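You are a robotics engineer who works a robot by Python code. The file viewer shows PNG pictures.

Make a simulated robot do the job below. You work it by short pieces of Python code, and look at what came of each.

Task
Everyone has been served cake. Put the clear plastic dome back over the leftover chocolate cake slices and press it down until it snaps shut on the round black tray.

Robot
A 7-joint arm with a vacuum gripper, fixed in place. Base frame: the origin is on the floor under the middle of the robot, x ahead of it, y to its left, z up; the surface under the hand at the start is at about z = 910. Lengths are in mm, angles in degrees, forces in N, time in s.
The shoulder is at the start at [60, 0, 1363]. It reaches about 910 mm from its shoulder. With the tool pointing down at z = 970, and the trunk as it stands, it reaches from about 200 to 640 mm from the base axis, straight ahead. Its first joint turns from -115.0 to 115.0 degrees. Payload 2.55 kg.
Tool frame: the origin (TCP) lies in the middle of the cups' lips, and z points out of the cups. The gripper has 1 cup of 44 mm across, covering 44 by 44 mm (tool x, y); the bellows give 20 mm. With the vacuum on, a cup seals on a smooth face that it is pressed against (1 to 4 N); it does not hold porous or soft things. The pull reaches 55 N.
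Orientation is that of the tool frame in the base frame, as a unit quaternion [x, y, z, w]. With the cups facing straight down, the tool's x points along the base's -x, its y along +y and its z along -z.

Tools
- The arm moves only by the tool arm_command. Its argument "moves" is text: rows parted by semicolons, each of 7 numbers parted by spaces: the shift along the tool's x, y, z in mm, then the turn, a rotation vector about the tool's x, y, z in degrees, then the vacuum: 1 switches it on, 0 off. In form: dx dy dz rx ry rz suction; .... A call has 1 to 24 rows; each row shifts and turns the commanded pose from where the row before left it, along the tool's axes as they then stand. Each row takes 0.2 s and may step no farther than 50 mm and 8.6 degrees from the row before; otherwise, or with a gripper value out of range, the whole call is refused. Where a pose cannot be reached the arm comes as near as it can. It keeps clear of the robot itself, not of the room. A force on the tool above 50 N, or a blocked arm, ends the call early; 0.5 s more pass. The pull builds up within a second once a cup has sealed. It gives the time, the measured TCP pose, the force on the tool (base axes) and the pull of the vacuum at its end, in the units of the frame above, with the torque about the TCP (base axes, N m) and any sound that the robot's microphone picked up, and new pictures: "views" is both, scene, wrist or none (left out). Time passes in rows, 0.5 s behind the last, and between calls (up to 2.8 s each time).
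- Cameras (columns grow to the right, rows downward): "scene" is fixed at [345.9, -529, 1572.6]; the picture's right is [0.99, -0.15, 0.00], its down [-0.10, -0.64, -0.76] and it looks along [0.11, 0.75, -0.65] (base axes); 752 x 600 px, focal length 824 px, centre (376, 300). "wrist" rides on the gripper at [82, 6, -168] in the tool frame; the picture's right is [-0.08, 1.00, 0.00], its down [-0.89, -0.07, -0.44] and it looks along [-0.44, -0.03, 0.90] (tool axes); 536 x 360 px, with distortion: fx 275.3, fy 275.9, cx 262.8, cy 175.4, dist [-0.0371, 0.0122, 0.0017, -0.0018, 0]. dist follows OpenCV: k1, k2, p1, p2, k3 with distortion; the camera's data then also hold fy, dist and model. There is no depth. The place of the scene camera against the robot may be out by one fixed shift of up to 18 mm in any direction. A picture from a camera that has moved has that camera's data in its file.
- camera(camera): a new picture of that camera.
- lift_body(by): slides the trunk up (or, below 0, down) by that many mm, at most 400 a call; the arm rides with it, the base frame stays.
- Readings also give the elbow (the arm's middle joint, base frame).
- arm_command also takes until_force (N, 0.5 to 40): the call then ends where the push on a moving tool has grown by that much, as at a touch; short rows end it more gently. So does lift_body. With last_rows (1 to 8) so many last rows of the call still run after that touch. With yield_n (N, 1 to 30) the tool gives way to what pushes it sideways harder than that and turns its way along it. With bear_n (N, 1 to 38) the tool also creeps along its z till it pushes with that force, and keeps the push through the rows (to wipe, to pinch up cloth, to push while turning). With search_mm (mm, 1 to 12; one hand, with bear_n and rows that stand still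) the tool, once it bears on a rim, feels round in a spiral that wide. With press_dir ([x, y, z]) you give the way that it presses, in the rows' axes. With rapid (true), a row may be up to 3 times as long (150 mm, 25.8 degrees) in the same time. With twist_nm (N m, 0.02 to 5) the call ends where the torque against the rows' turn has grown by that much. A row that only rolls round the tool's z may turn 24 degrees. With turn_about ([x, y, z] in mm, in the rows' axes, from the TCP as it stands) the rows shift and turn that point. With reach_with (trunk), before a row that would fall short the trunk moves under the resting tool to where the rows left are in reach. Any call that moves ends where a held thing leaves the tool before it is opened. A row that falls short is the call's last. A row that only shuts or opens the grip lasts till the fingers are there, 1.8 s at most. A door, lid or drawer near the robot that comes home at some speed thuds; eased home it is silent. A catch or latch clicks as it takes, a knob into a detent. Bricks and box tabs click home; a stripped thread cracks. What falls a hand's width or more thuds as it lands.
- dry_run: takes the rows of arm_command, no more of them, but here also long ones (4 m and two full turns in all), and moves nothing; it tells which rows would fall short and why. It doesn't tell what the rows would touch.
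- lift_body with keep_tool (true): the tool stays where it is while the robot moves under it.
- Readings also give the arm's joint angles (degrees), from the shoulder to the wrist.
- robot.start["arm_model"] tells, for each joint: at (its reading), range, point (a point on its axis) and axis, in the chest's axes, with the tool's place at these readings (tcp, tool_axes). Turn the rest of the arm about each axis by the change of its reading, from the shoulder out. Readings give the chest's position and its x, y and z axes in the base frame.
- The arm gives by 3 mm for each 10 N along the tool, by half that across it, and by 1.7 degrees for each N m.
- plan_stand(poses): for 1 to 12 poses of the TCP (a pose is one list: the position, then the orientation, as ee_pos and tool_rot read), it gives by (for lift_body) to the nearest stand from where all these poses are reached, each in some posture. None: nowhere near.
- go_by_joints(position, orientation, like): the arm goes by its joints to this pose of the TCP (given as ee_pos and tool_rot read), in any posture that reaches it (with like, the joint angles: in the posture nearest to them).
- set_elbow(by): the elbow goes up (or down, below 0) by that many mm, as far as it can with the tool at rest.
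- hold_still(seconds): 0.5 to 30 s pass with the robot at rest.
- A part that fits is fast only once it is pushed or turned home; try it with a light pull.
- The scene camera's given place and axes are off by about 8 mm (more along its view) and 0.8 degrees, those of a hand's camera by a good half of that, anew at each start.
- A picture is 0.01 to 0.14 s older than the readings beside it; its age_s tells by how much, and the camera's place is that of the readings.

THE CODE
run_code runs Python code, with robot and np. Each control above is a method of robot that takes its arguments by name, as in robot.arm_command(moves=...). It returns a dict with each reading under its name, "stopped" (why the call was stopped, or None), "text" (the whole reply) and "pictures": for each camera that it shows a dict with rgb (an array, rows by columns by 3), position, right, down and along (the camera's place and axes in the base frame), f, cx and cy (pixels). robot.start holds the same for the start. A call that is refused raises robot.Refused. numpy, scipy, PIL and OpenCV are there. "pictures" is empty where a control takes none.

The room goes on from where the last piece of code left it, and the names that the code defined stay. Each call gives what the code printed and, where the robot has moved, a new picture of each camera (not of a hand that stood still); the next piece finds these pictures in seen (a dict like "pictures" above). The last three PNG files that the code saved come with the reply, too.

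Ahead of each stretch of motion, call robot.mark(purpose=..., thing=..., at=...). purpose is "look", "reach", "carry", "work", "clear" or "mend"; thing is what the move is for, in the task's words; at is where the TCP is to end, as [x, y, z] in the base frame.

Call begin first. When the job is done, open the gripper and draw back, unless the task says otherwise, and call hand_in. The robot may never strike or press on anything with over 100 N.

Request:
begin()

```text
The code runs in /workdir/runs/start0.
clock: 0.0
ee_pos: [396.3, -44.7, 1152.7]
tool_rot: [0.0, 1.0, -0.001, 0.0]
contact_force: [0.7, -0.5, 0.0]
torque: [0.0, 0.02, 0.0]
pull: 0.1
joint angles: [7.7, 14.9, 0.7, 127.1, 0.0, 37.3, -7.7]
elbow: [176.7, -16.0, 1656.1]
trunk travel left (down, up): [-915.0, 75.0]
chest position: [1.7, 1.2, 1364.3]
chest axes: [[1.0, -0.0002, -0.0005], [0.0002, 1.0, -0.0009], [0.0005, 0.0009, 1.0]]
at 0 s; pictures: scene, wrist
```

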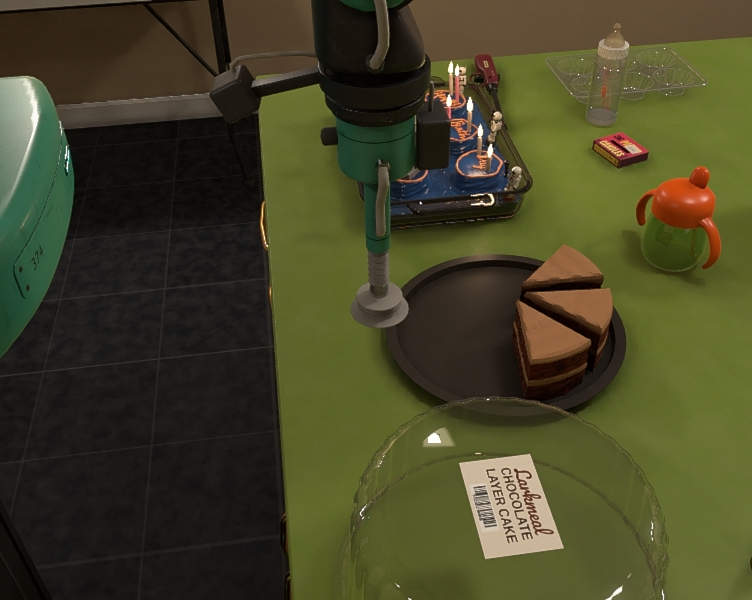

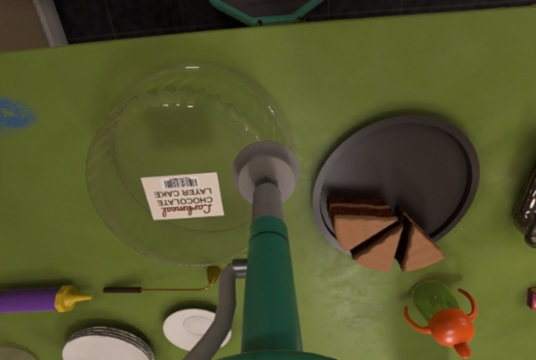

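```python
import numpy as np, cv2
from PIL import Image
s=robot.start
for k,v in s.items():
    if k!='pictures': print(k, v)
for c,p in s['pictures'].items():
    print(c,{k:v for k,v in p.items() if k!='rgb'})
P0=s['pictures']
im=Image.fromarray(P0['scene']['rgb']); im.crop((320,220,700,600)).resize((1330,1330),Image.LANCZOS).save('a.png')
im=Image.fromarray(P0['wrist']['rgb']); im.resize((1608,1080),Image.LANCZOS).save('b.png')
```

```text
stopped None
text clock: 0.0
ee_pos: [396.3, -44.7, 1152.7]
tool_rot: [0.0, 1.0, -0.001, 0.0]
contact_force: [0.7, -0.5, 0.0]
torque: [0.0, 0.02, 0.0]
pull: 0.1
joint angles: [7.7, 14.9, 0.7, 127.1, 0.0, 37.3, -7.7]
elbow: [176.7, -16.0, 1656.1]
trunk travel left (down, up): [-915.0, 75.0]
chest position: [1.7, 1.2, 1364.3]
chest axes: [[1.0, -0.0002, -0.0005], [0.0002, 1.0, -0.0009], [0.0005, 0.0009, 1.0]]
clock 0.0
ee_pos [396.3, -44.7, 1152.7]
tool_rot [0.0, 1.0, -0.001, 0.0]
contact_force [0.7, -0.5, 0.0]
torque [0.0, 0.02, 0.0]
pull 0.1
joint angles [7.7, 14.9, 0.7, 127.1, 0.0, 37.3, -7.7]
elbow [176.7, -16.0, 1656.1]
trunk travel left (down, up) [-915.0, 75.0]
chest position [1.7, 1.2, 1364.3]
chest axes [[1.0, -0.0002, -0.0005], [0.0002, 1.0, -0.0009], [0.0005, 0.0009, 1.0]]
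arm_model {'at': [7.69, 14.88, 0.74, 127.11, -0.01, 37.28, -7.75], 'range': [[-112.0, 112.0], [-18.0, 155.0], [-26.0, 95.0], [2.0, 147.0], [-164.0, 164.0], [-115.0, 55.0], [-172.0, 172.0]], 'point': [[59.4, -1.2, -99.8], [59.3, -1.3, 0.2], [99.1, -6.8, 151.9], [175.0, -17.2, 293.4], [264.0, -29.2, 234.5], [393.2, -46.4, 63.5], [393.2, -46.4, -6.5]], 'axis': [[0.0005, 0.0009, -1.0], [0.1339, 0.991, 0.001], [0.1339, 0.991, 0.001], [0.1339, 0.991, 0.001], [0.6006, -0.0804, -0.7955], [0.1338, 0.991, 0.0009], [0.0005, 0.0009, -1.0]], 'slides': [False, False, False, False, False, False, False], 'tcp': [393.3, -46.2, -209.5], 'tool_axes': [[-1.0, -0.001, -0.0005], [-0.001, 1.0, 0.0009], [0.0005, 0.0009, -1.0]]}
scene {'position': array([ 345.9, -529. , 1572.6]), 'right': array([ 0.9889, -0.1484,  0.    ]), 'down': array([-0.0965, -0.6433, -0.7595]), 'along': array([ 0.1127,  0.7511, -0.6505]), 'f': 824.2, 'cx': 376.0, 'cy': 300.0, 'age_s': 0.113}
wrist {'position': array([ 312.4,  -38. , 1321.4]), 'right': array([ 0.0792,  0.9968, -0.0027]), 'down': array([ 0.8929, -0.0697,  0.4449]), 'along': array([ 0.4433, -0.0376, -0.8956]), 'f': 275.3, 'cx': 262.8, 'cy': 175.4, 'fy': 275.9, 'dist': array([-0.0371,  0.0122,  0.0017, -0.0018,  0.    ]), 'model': 'radial', 'age_s': 0.112}
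at 0 s; pictures: a.png, b.png
```

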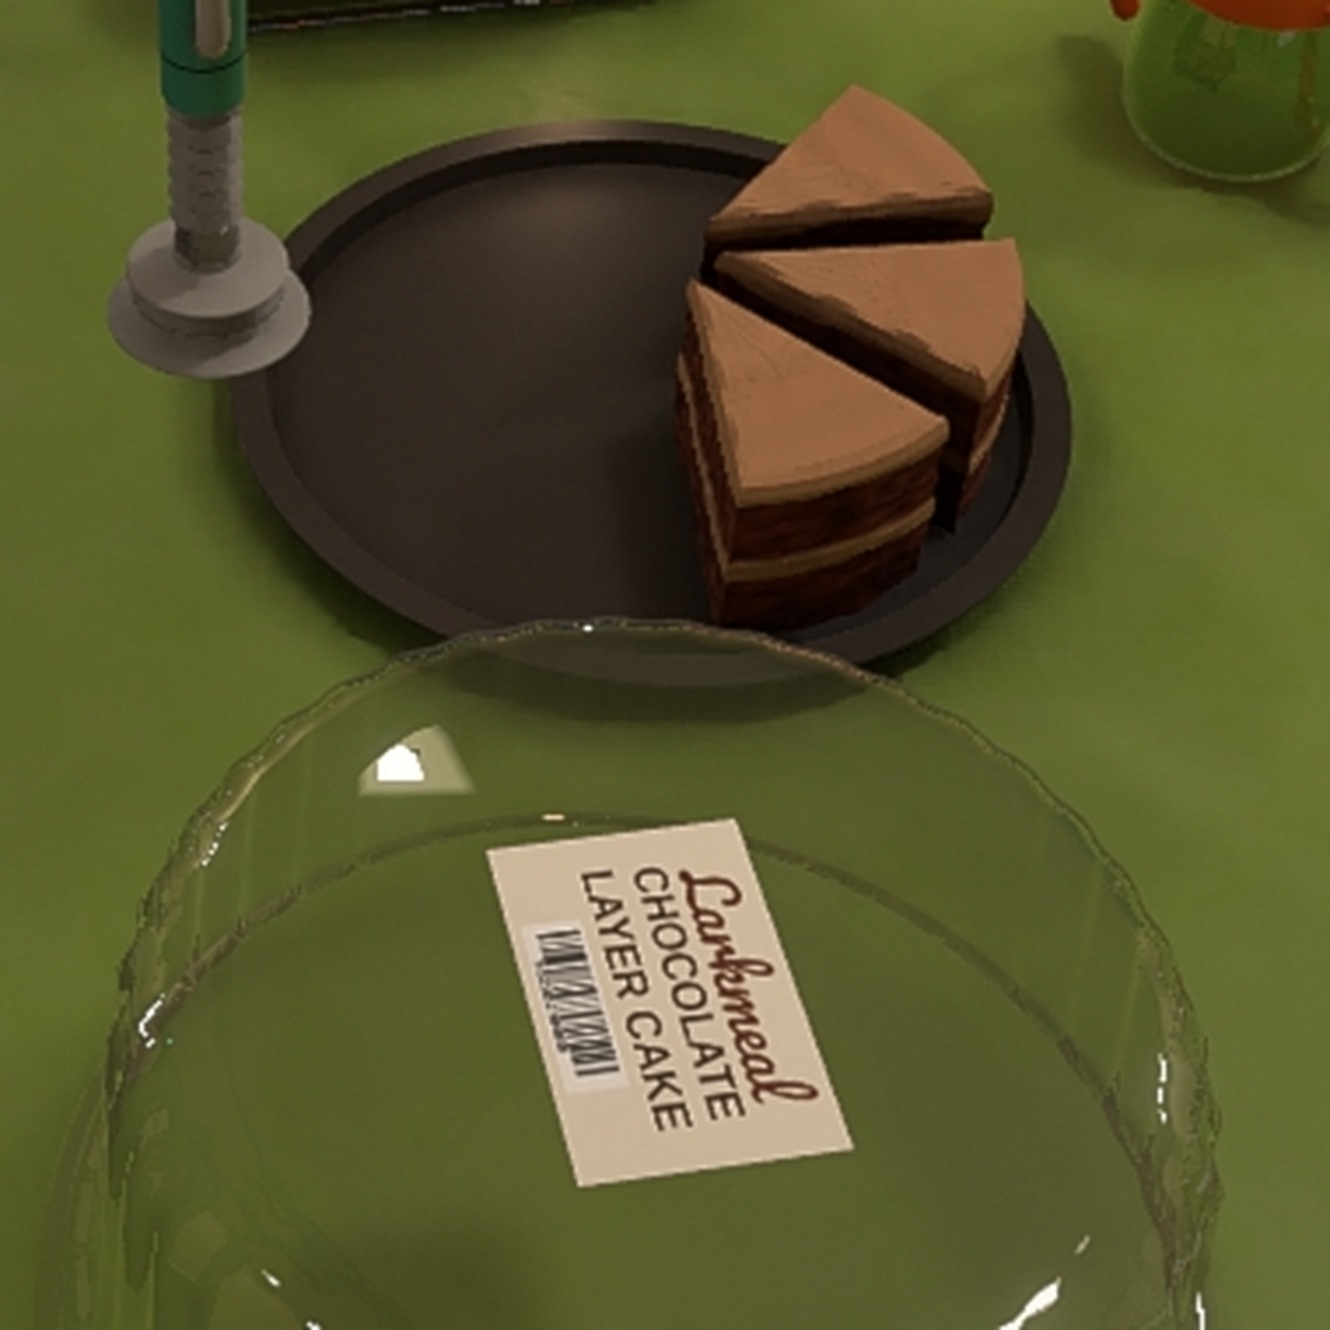

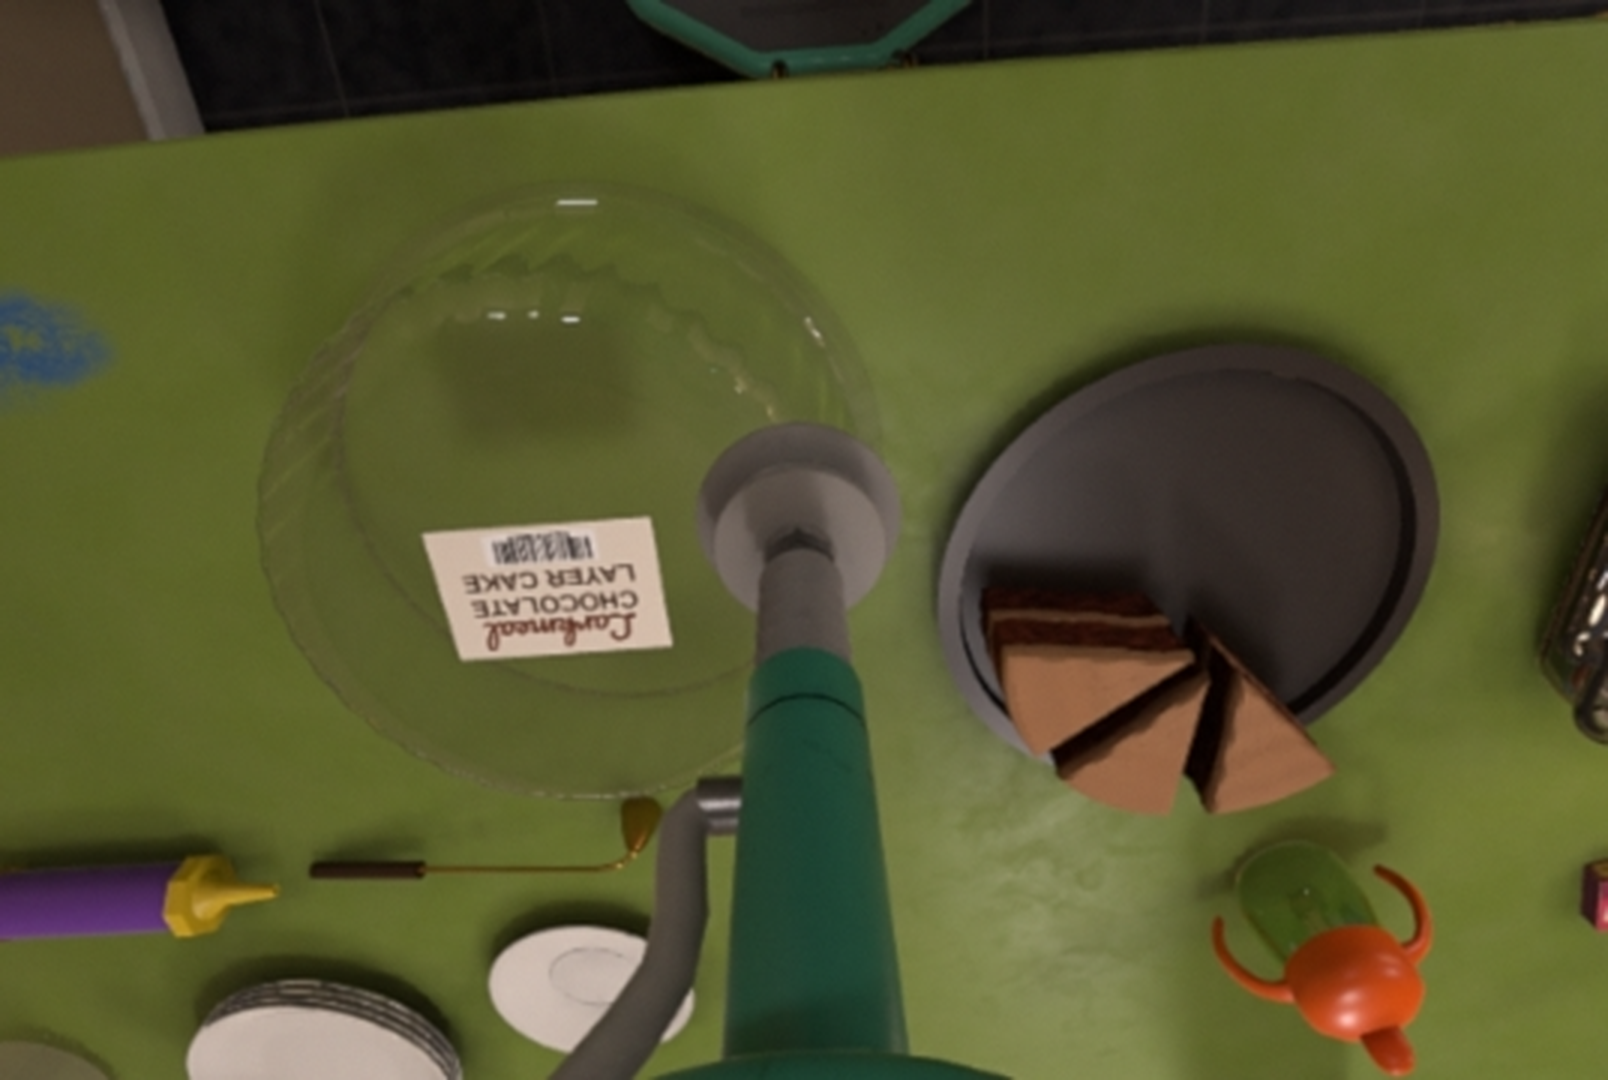

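```python
from scipy.spatial.transform import Rotation as R
from scipy.optimize import least_squares
def Kd(p):
    K=np.array([[p['f'],0,p['cx']],[0,p.get('fy',p['f']),p['cy']],[0,0,1.]])
    return K,np.array(p.get('dist',np.zeros(5)),float)
def M(p):
    A=np.array([p['right'],p['down'],p['along']]).T
    u,_,vt=np.linalg.svd(A); return u@vt
def rays(p,uv):
    K,d=Kd(p); uv=np.array(uv,float).reshape(-1,1,2)
    n=cv2.undistortPoints(uv,K,d).reshape(-1,2)
    v=np.c_[n,np.ones(len(n))]@M(p).T
    return v/np.linalg.norm(v,axis=1)[:,None]
def proj(p,X):
    K,d=Kd(p); X=np.array(X,float).reshape(-1,3)
    c=(X-p['position'])@M(p)
    return cv2.projectPoints(c,np.zeros(3),np.zeros(3),K,d)[0].reshape(-1,2)
def onz(p,uv,z):
    r=rays(p,uv); t=(z-p['position'][2])/r[:,2]; return p['position']+r*t[:,None]
def tri(obs):
    A=np.zeros((3,3));b=np.zeros(3)
    for p,uv in obs:
        r=rays(p,uv)[0];Q=np.eye(3)-np.outer(r,r);A+=Q;b+=Q@p['position']
    X=np.linalg.solve(A,b)
    return X,[np.round(proj(p,X)[0]-uv,1) for p,uv in obs]
def avg(cam,n=8):
    ps=[robot.camera(camera=cam)['pictures'][cam] for _ in range(n)]
    p=dict(ps[-1]); p['rgb']=np.mean([q['rgb'].astype(float) for q in ps],0); return p
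S0=avg('scene');W0=avg('wrist')
print({k:v for k,v in W0.items() if k!='rgb'})
def sa(u,v): return np.array([320+(u+.5)/3.5-.5,220+(v+.5)/3.5-.5])
def wb(u,v): return np.array([(u+.5)/3-.5,(v+.5)/3-.5])
pairs=[((486,851),(650,517)),((734,818),(672,646)),((854,1148),(461,660)),((579,1187),(422,533)),
((853,85),(1335,770)),((1014,239),(1170,812)),((693,278),(1194,654)),((740,490),(1003,648)),((991,193),(1213,812))]
for a,b in pairs: print(tri([(S0,sa(*a)),(W0,wb(*b))]))
print('cup',proj(S0,s['ee_pos']),proj(W0,s['ee_pos']), sa(209,315), wb(799,520))
def crop(p,box,sc,name,gain=None,pts=None):
    a=p['rgb'][box[1]:box[3],box[0]:box[2]].astype(np.float32)
    if gain is not None:
        lo,hi=np.percentile(a.reshape(-1,3),gain,axis=0); a=(a-lo)/(hi-lo)*255
    a=cv2.resize(a,None,fx=sc,fy=sc,interpolation=cv2.INTER_CUBIC)
    a=np.ascontiguousarray(np.clip(a,0,255).astype(np.uint8))
    if pts is not None:
        for q,col in pts:
            for u,v in q:
                if np.isfinite(u) and abs(u)<5000 and abs(v)<5000: cv2.circle(a,(int(round((u-box[0]+.5)*sc-.5)),int(round((v-box[1]+.5)*sc-.5))),1,col,-1)
    Image.fromarray(a).save(name)
crop(W0,(70,45,320,285),5,'a.png',gain=(3,88))
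crop(S0,(320,380,700,600),4,'b.png',gain=(3,88))
crop(S0,(370,235,640,430),5,'c.png',gain=(0.5,88))
```

```text
{'position': array([ 312.4,  -38. , 1321.4]), 'right': array([ 0.0792,  0.9968, -0.0027]), 'down': array([ 0.8929, -0.0697,  0.4449]), 'along': array([ 0.4433, -0.0376, -0.8956]), 'f': 275.3, 'cx': 262.8, 'cy': 175.4, 'fy': 275.9, 'dist': array([-0.0371,  0.0122,  0.0017, -0.0018,  0.    ]), 'model': 'radial', 'age_s': 0.112}
(array([ 469.42745182, -107.28282111, 1010.90556745]), [array([-12.,   7.]), array([2.6, 8.8])])
(array([ 533.51279212, -107.15895688, 1010.77092715]), [array([-9.3,  7.4]), array([2.4, 7. ])])
(array([ 530.24767281, -203.17668447, 1017.04769108]), [array([-11.5,   8.1]), array([2.3, 7.5])])
(array([ 466.81262723, -202.9153857 , 1017.30961475]), [array([-14.4,   7.6]), array([2.9, 9.3])])
(array([711.65189468, 283.30036836, 927.55869887]), [array([-1.8,  3.8]), array([2.1, 2.5])])
(array([730.8765583 , 176.54396141, 937.08754088]), [array([-2.8,  5.1]), array([2.3, 3.3])])
(array([616.9338781 , 179.648435  , 929.39564917]), [array([-4.8,  6.4]), array([3. , 4.9])])
(array([594.41052066,  62.72605774, 945.28053708]), [array([-7.2,  7.6]), array([2.8, 6.2])])
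(array([734.29242196, 205.18445403, 935.02497465]), [array([-2.2,  4.4]), array([2.1, 2.8])])
cup [[347.74907103 303.20888401]] [[263.40938527 175.87929558]] [379.35714286 309.64285714] [266. 173.]
at 0 s; pictures: a.png, b.png, c.png
```

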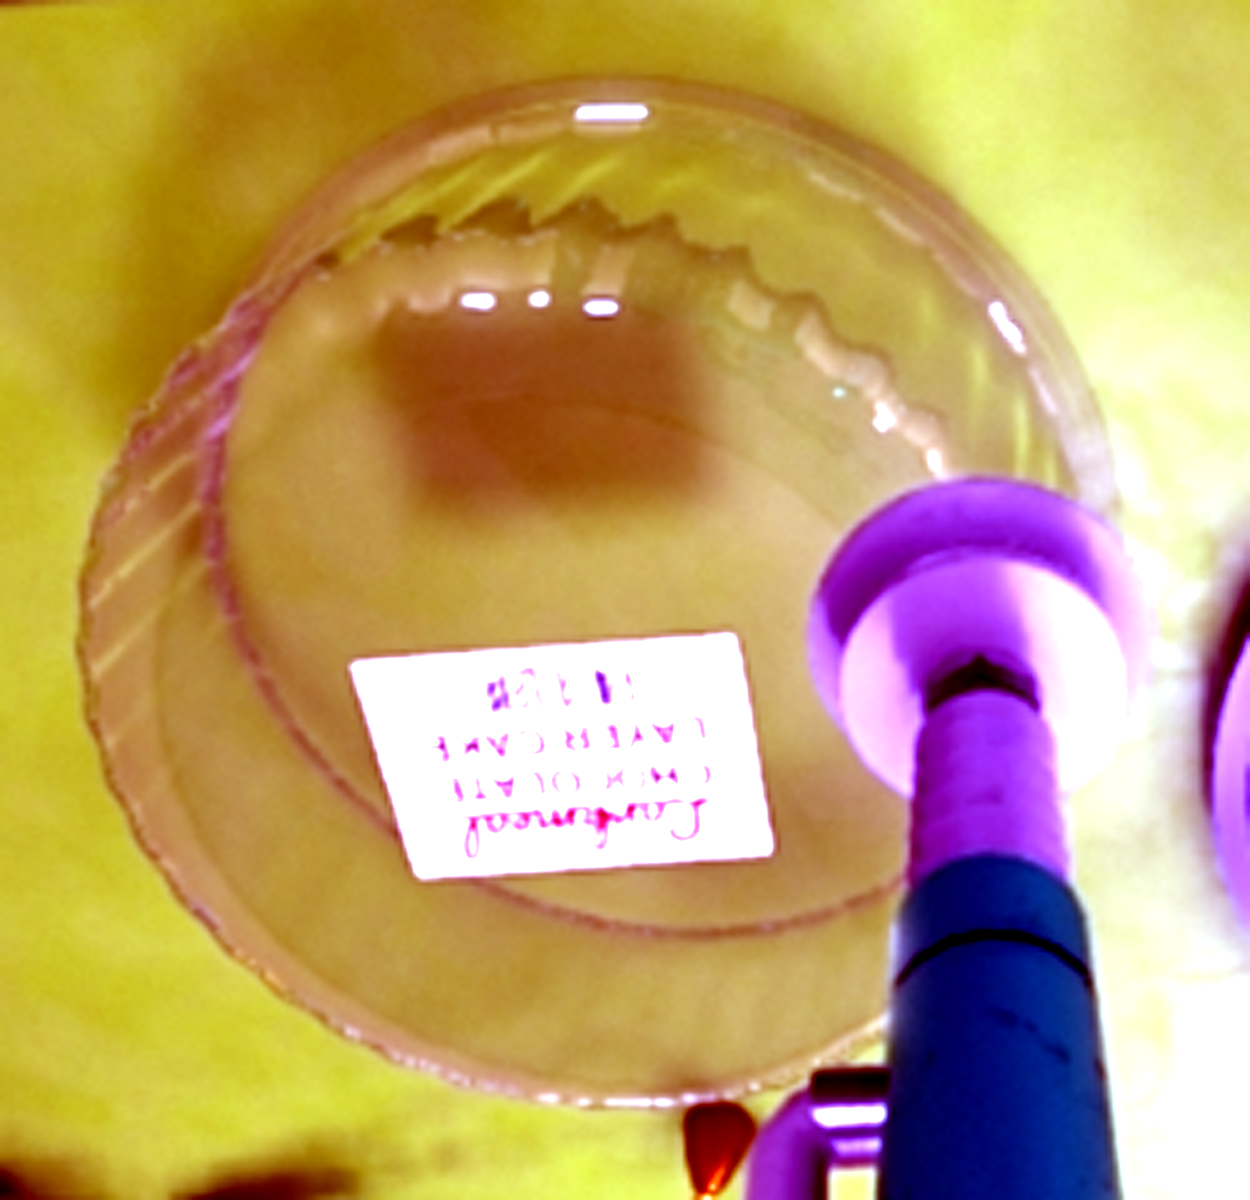

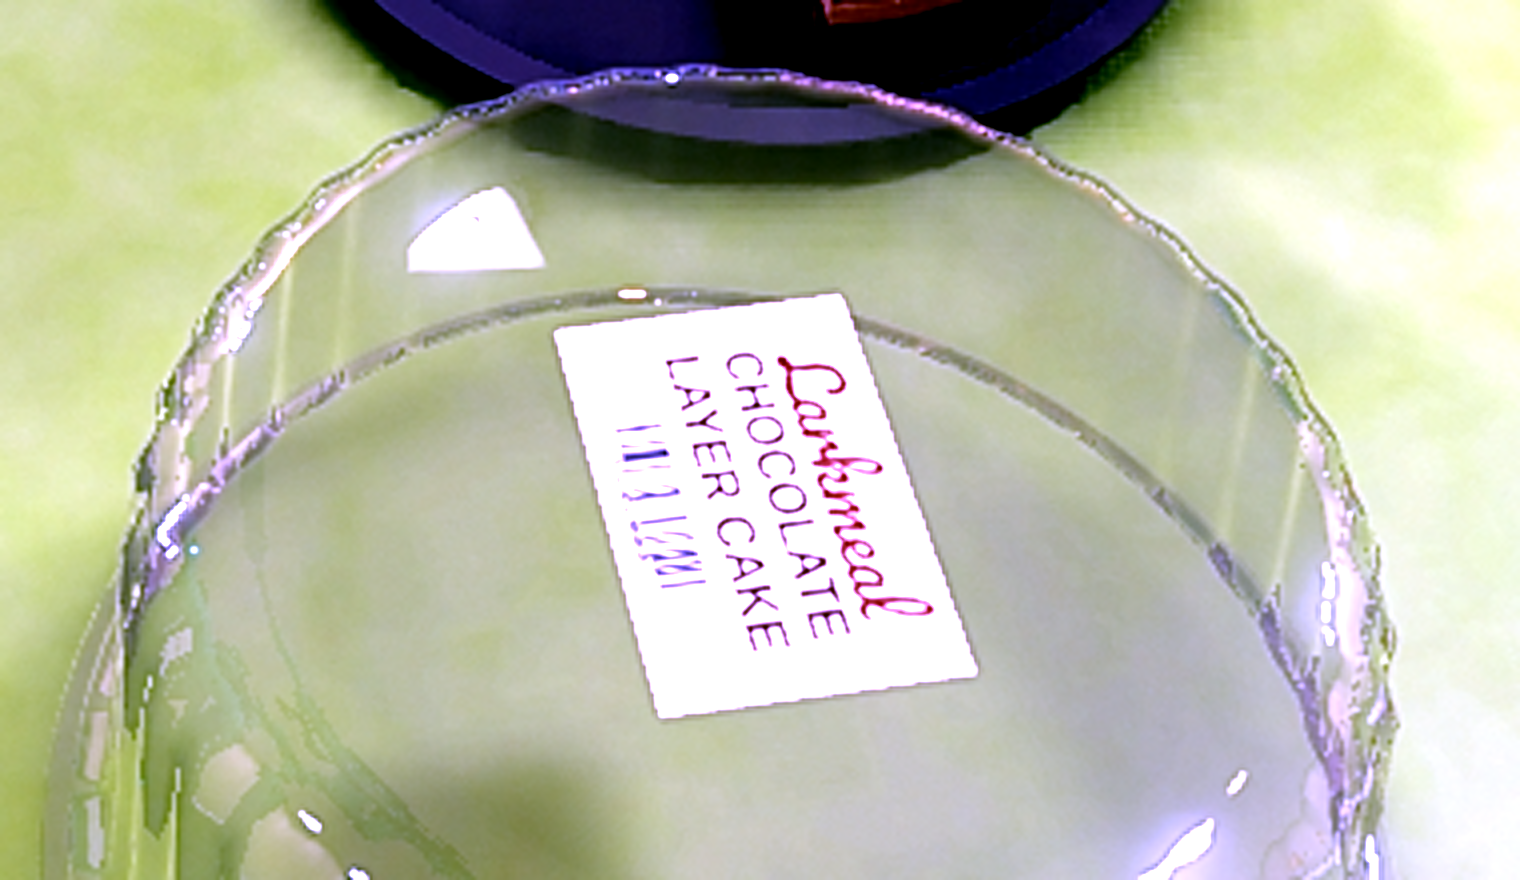

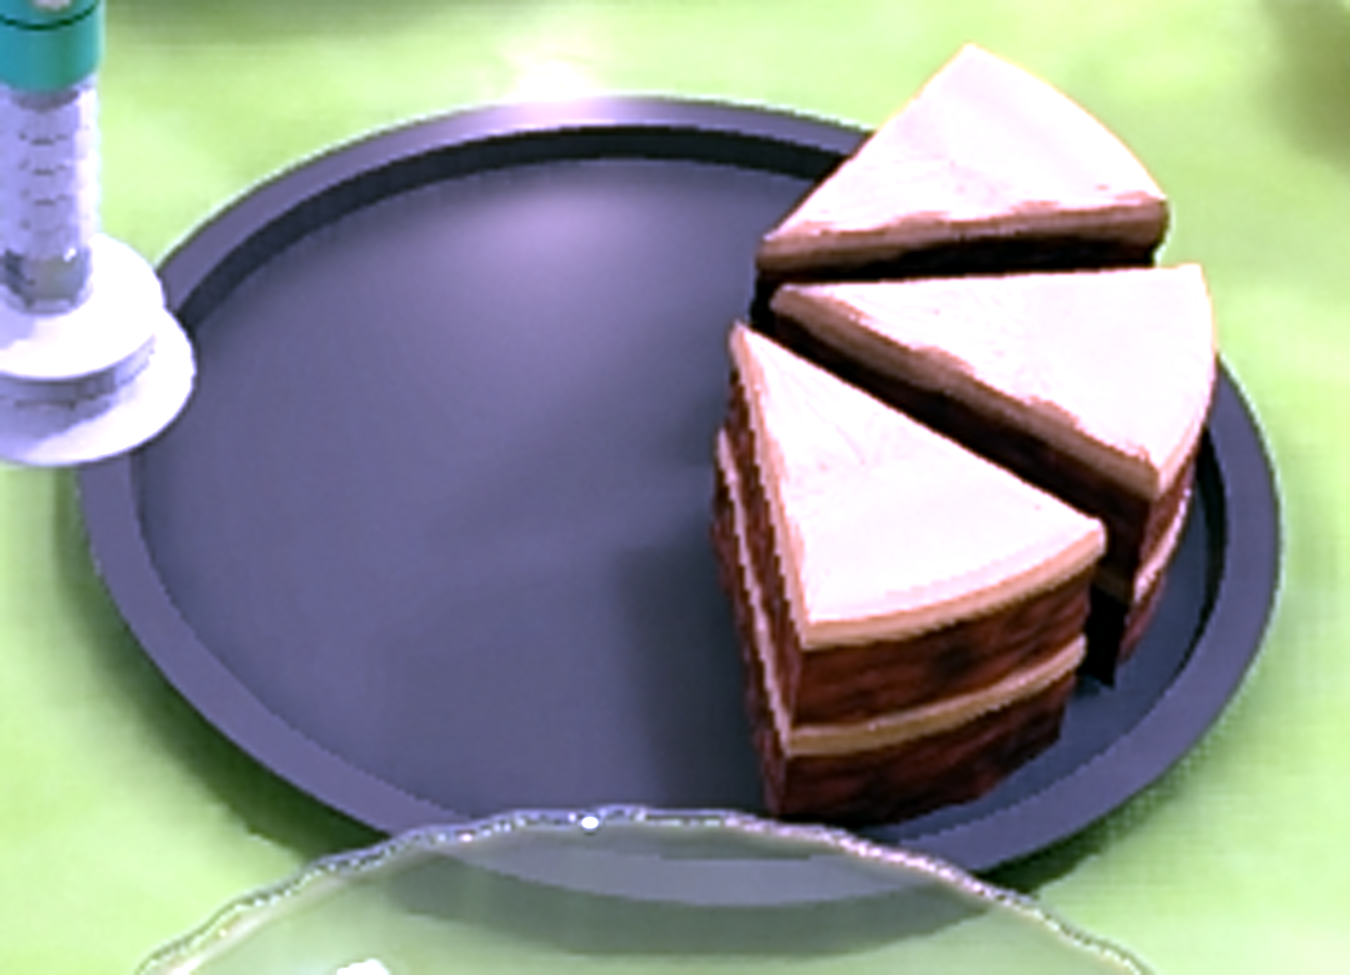

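```python
crop(S0,(335,230,425,340),10,'a.png')
crop(W0,(215,125,315,260),9,'b.png')
crop(W0,(300,100,495,285),7,'c.png')
```

```text
at 0 s; pictures: a.png, b.png, c.png
```

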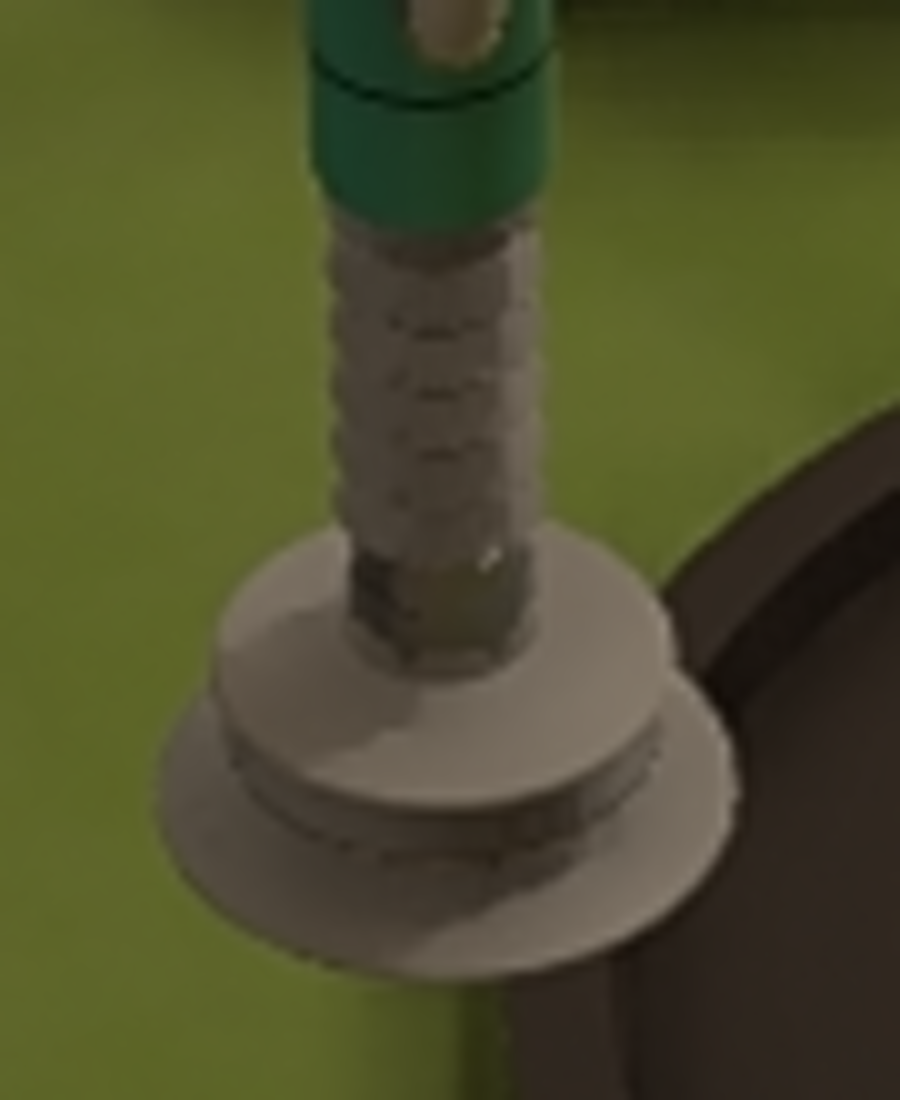

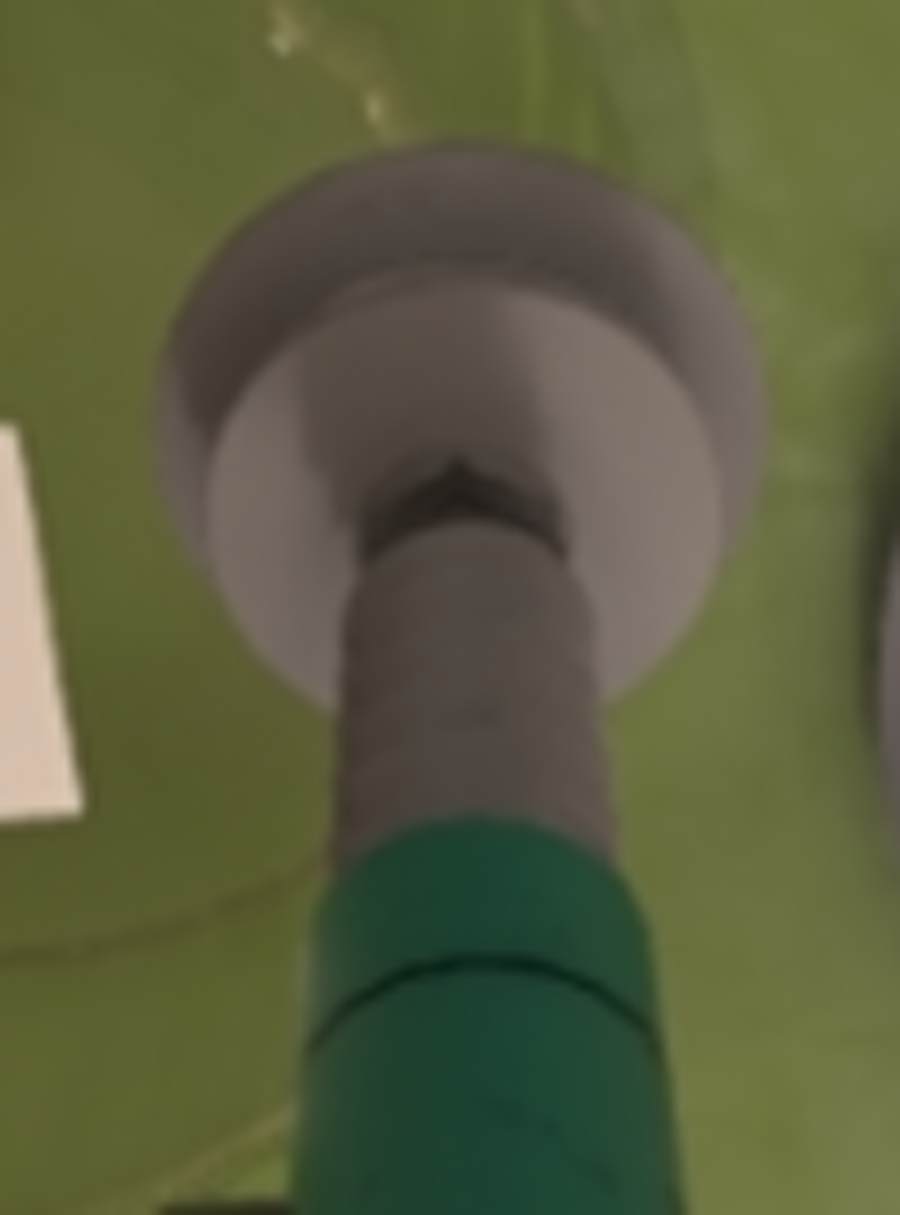

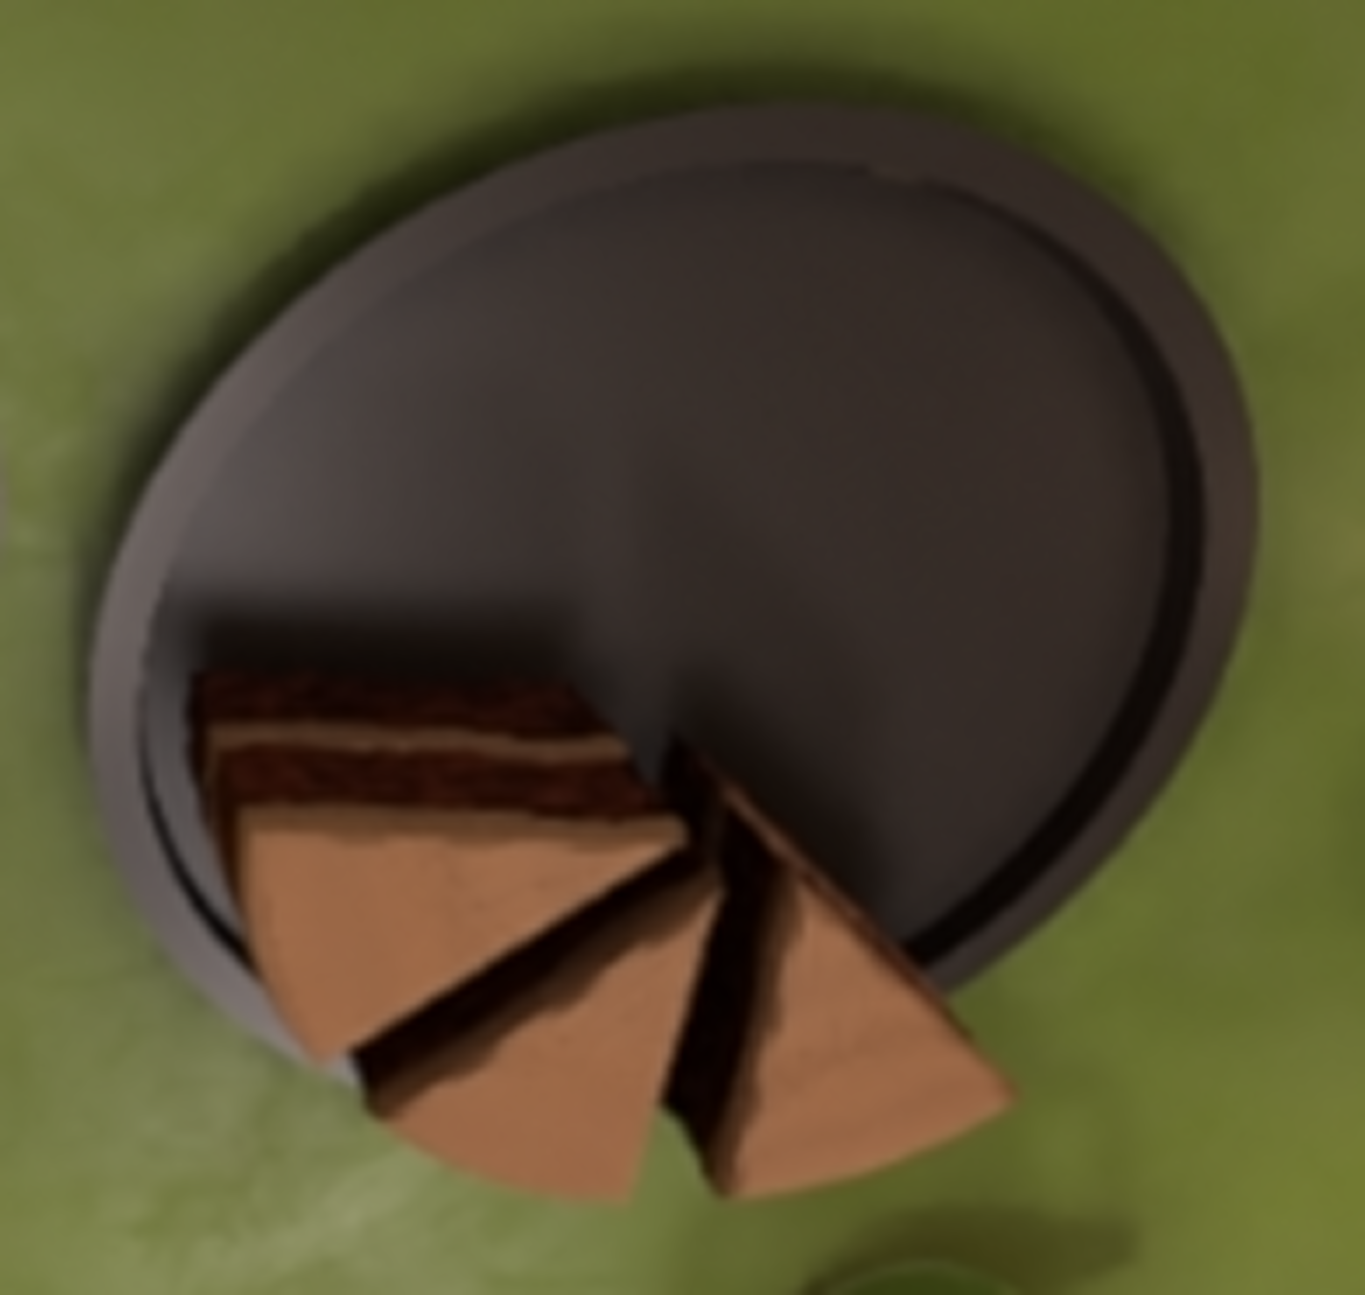

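```python
from scipy.ndimage import map_coordinates, gaussian_filter1d
from scipy.interpolate import splprep, splev
def uncrop(pts,box,sc): return (np.array(pts,float)+.5)/sc-.5+np.array(box[:2])
def snap(img,pts,n=30,w=2.0,mode='edge',sign=0):
    pts=np.array(pts,float)
    tck,_=splprep(pts.T,s=0,k=min(3,len(pts)-1))
    t=np.linspace(0,1,n); c=np.array(splev(t,tck)).T; d=np.array(splev(t,tck,der=1)).T
    d/=np.linalg.norm(d,axis=1)[:,None]; nn=np.c_[d[:,1],-d[:,0]]
    ss=np.arange(-w-2,w+2.001,0.05); out=[]
    if img.ndim==2: img=img[...,None]
    for ci,di,ni in zip(c,d,nn):
        pr=0
        for k in (-1,0,1):
            q=ci+k*di+ss[:,None]*ni
            pr=pr+np.array([map_coordinates(img[...,j],[q[:,1],q[:,0]],order=1,mode='nearest') for j in range(img.shape[2])])
        if mode=='edge':
            g=gaussian_filter1d(pr,10,order=1,axis=1)
            g=np.linalg.norm(g,axis=0) if sign==0 else sign*g.sum(0)
        else:
            g=sign*gaussian_filter1d(pr,10,axis=1).sum(0)
        g[np.abs(ss)>w]=-1e9
        i=np.argmax(g)
        if abs(ss[i])<w-0.06: out.append(ci+ss[i]*ni)
    return np.array(out).reshape(-1,2)
def grn(p):
    a=p['rgb'].astype(float); return a[...,1]-0.5*(a[...,0]+a[...,2])
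def gb(p):
    a=p['rgb'].astype(float); return a[...,1]-a[...,2]
E={}
E['S0','cup']=snap(S0['rgb'],uncrop([(190,708),(155,800),(200,900),(310,960),(440,980),(600,945),(700,870),(738,785),(705,700)],(335,230),10),30,1.5)
E['W0','cup']=snap(W0['rgb'],uncrop([(185,540),(155,420),(200,270),(320,170),(460,140),(610,175),(720,275),(768,410),(745,520)],(215,125),9),30,1.5)
cw=(300,100)
E['W0','tray_o']=snap(W0['rgb'],uncrop([(270,1045),(160,935),(90,730),(130,520),(270,325),(500,175),(800,100),(1050,160),(1200,300),(1258,500),(1200,730),(1080,890),(970,980)],cw,7),70,1.5)
E['W0','tray_i']=np.r_[snap(W0['rgb'],uncrop([(990,205),(1110,285),(1180,390),(1205,520),(1170,690),(1070,845),(945,955)],cw,7),30,1.2),snap(W0['rgb'],uncrop([(138,720),(145,820),(185,905),(235,962)],cw,7),12,1.2)]
cs=(370,235)
E['S0','tray_o']=np.r_[snap(S0['rgb'],uncrop([(175,258),(300,165),(450,113),(620,95),(760,105),(860,127)],cs,5),30,1.5),
 snap(S0['rgb'],uncrop([(1228,370),(1270,460),(1280,560),(1235,690),(1130,800),(1010,862)],cs,5),25,1.5),
 snap(S0['rgb'],uncrop([(78,490),(110,600),(200,715),(300,790),(375,830)],cs,5),20,1.5),
 snap(S0['rgb'],uncrop([(520,878),(640,900),(760,905),(900,890)],cs,5),15,1.5)]
E['S0','tray_i']=np.r_[snap(S0['rgb'],uncrop([(190,295),(300,203),(450,145),(620,125),(750,135),(830,153)],cs,5),30,1.5),
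 snap(S0['rgb'],uncrop([(1210,440),(1227,530),(1200,640),(1120,745),(1000,815),(920,842)],cs,5),25,1.2)]
dw=(70,45)
E['W0','dome_o']=snap(gb(W0),uncrop([(265,262),(350,175),(470,105),(620,76),(780,105),(920,180),(1040,300),(1110,440)],dw,5),40,2)
E['W0','dome_l']=np.r_[snap(gb(W0),uncrop([(212,480),(222,590),(265,690),(325,775),(380,825)],dw,5),20,2,'line',-1),snap(gb(W0),uncrop([(490,888),(590,922),(700,934),(800,920),(890,888)],dw,5),20,2,'line',-1)]
ds=(320,380)
E['S0','dome_l']=np.r_[snap(gb(S0),uncrop([(225,468),(320,393),(430,338),(540,305),(610,296)],ds,4),20,2.5,'line',-1),snap(gb(S0),uncrop([(875,327),(1000,380),(1110,455),(1210,548),(1275,635)],ds,4),20,2.5,'line',-1)]
E['S0','dome_o']=snap(gb(S0),uncrop([(108,590),(70,670),(48,760),(42,860)],ds,4),15,2)
def quad(p,c):
    c=np.array(c,float); L=[]
    for i in range(4):
        a,b=c[i],c[(i+1)%4]
        q=snap(p['rgb'].astype(float),[a+(b-a)*.1,a+(b-a)*.9],20,1.6)
        m=q.mean(0); n=np.linalg.svd(q-m)[2][1]; L.append(np.r_[n,-n@m])
    o=[np.cross(L[i-1],L[i]) for i in range(4)]
    return np.array([x[:2]/x[2] for x in o])
LAB={'S0':quad(S0,[sa(*a) for a,b in pairs[:4]]),'W0':quad(W0,[wb(*b) for a,b in pairs[:4]])}
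print(LAB)
crop(S0,(320,230,700,600),4,'a.png',pts=[(v,(255,0,0)) for k,v in E.items() if k[0]=='S0']+[(LAB['S0'],(0,0,255))])
crop(W0,(70,45,495,285),4,'b.png',pts=[(v,(255,0,0)) for k,v in E.items() if k[0]=='W0']+[(LAB['W0'],(0,0,255))])
crop(S0,(560,110,752,290),6,'c.png')
```

```text
{'S0': array([[458.39030463, 462.40421749],
       [529.56362049, 453.41900751],
       [563.54437723, 547.77758471],
       [484.73386667, 558.65057678]]), 'W0': array([[216.39976548, 171.85056337],
       [223.5748795 , 214.90603889],
       [153.14915203, 219.79482086],
       [139.9840381 , 177.25717083]])}
at 0 s; pictures: a.png, b.png, c.png
```

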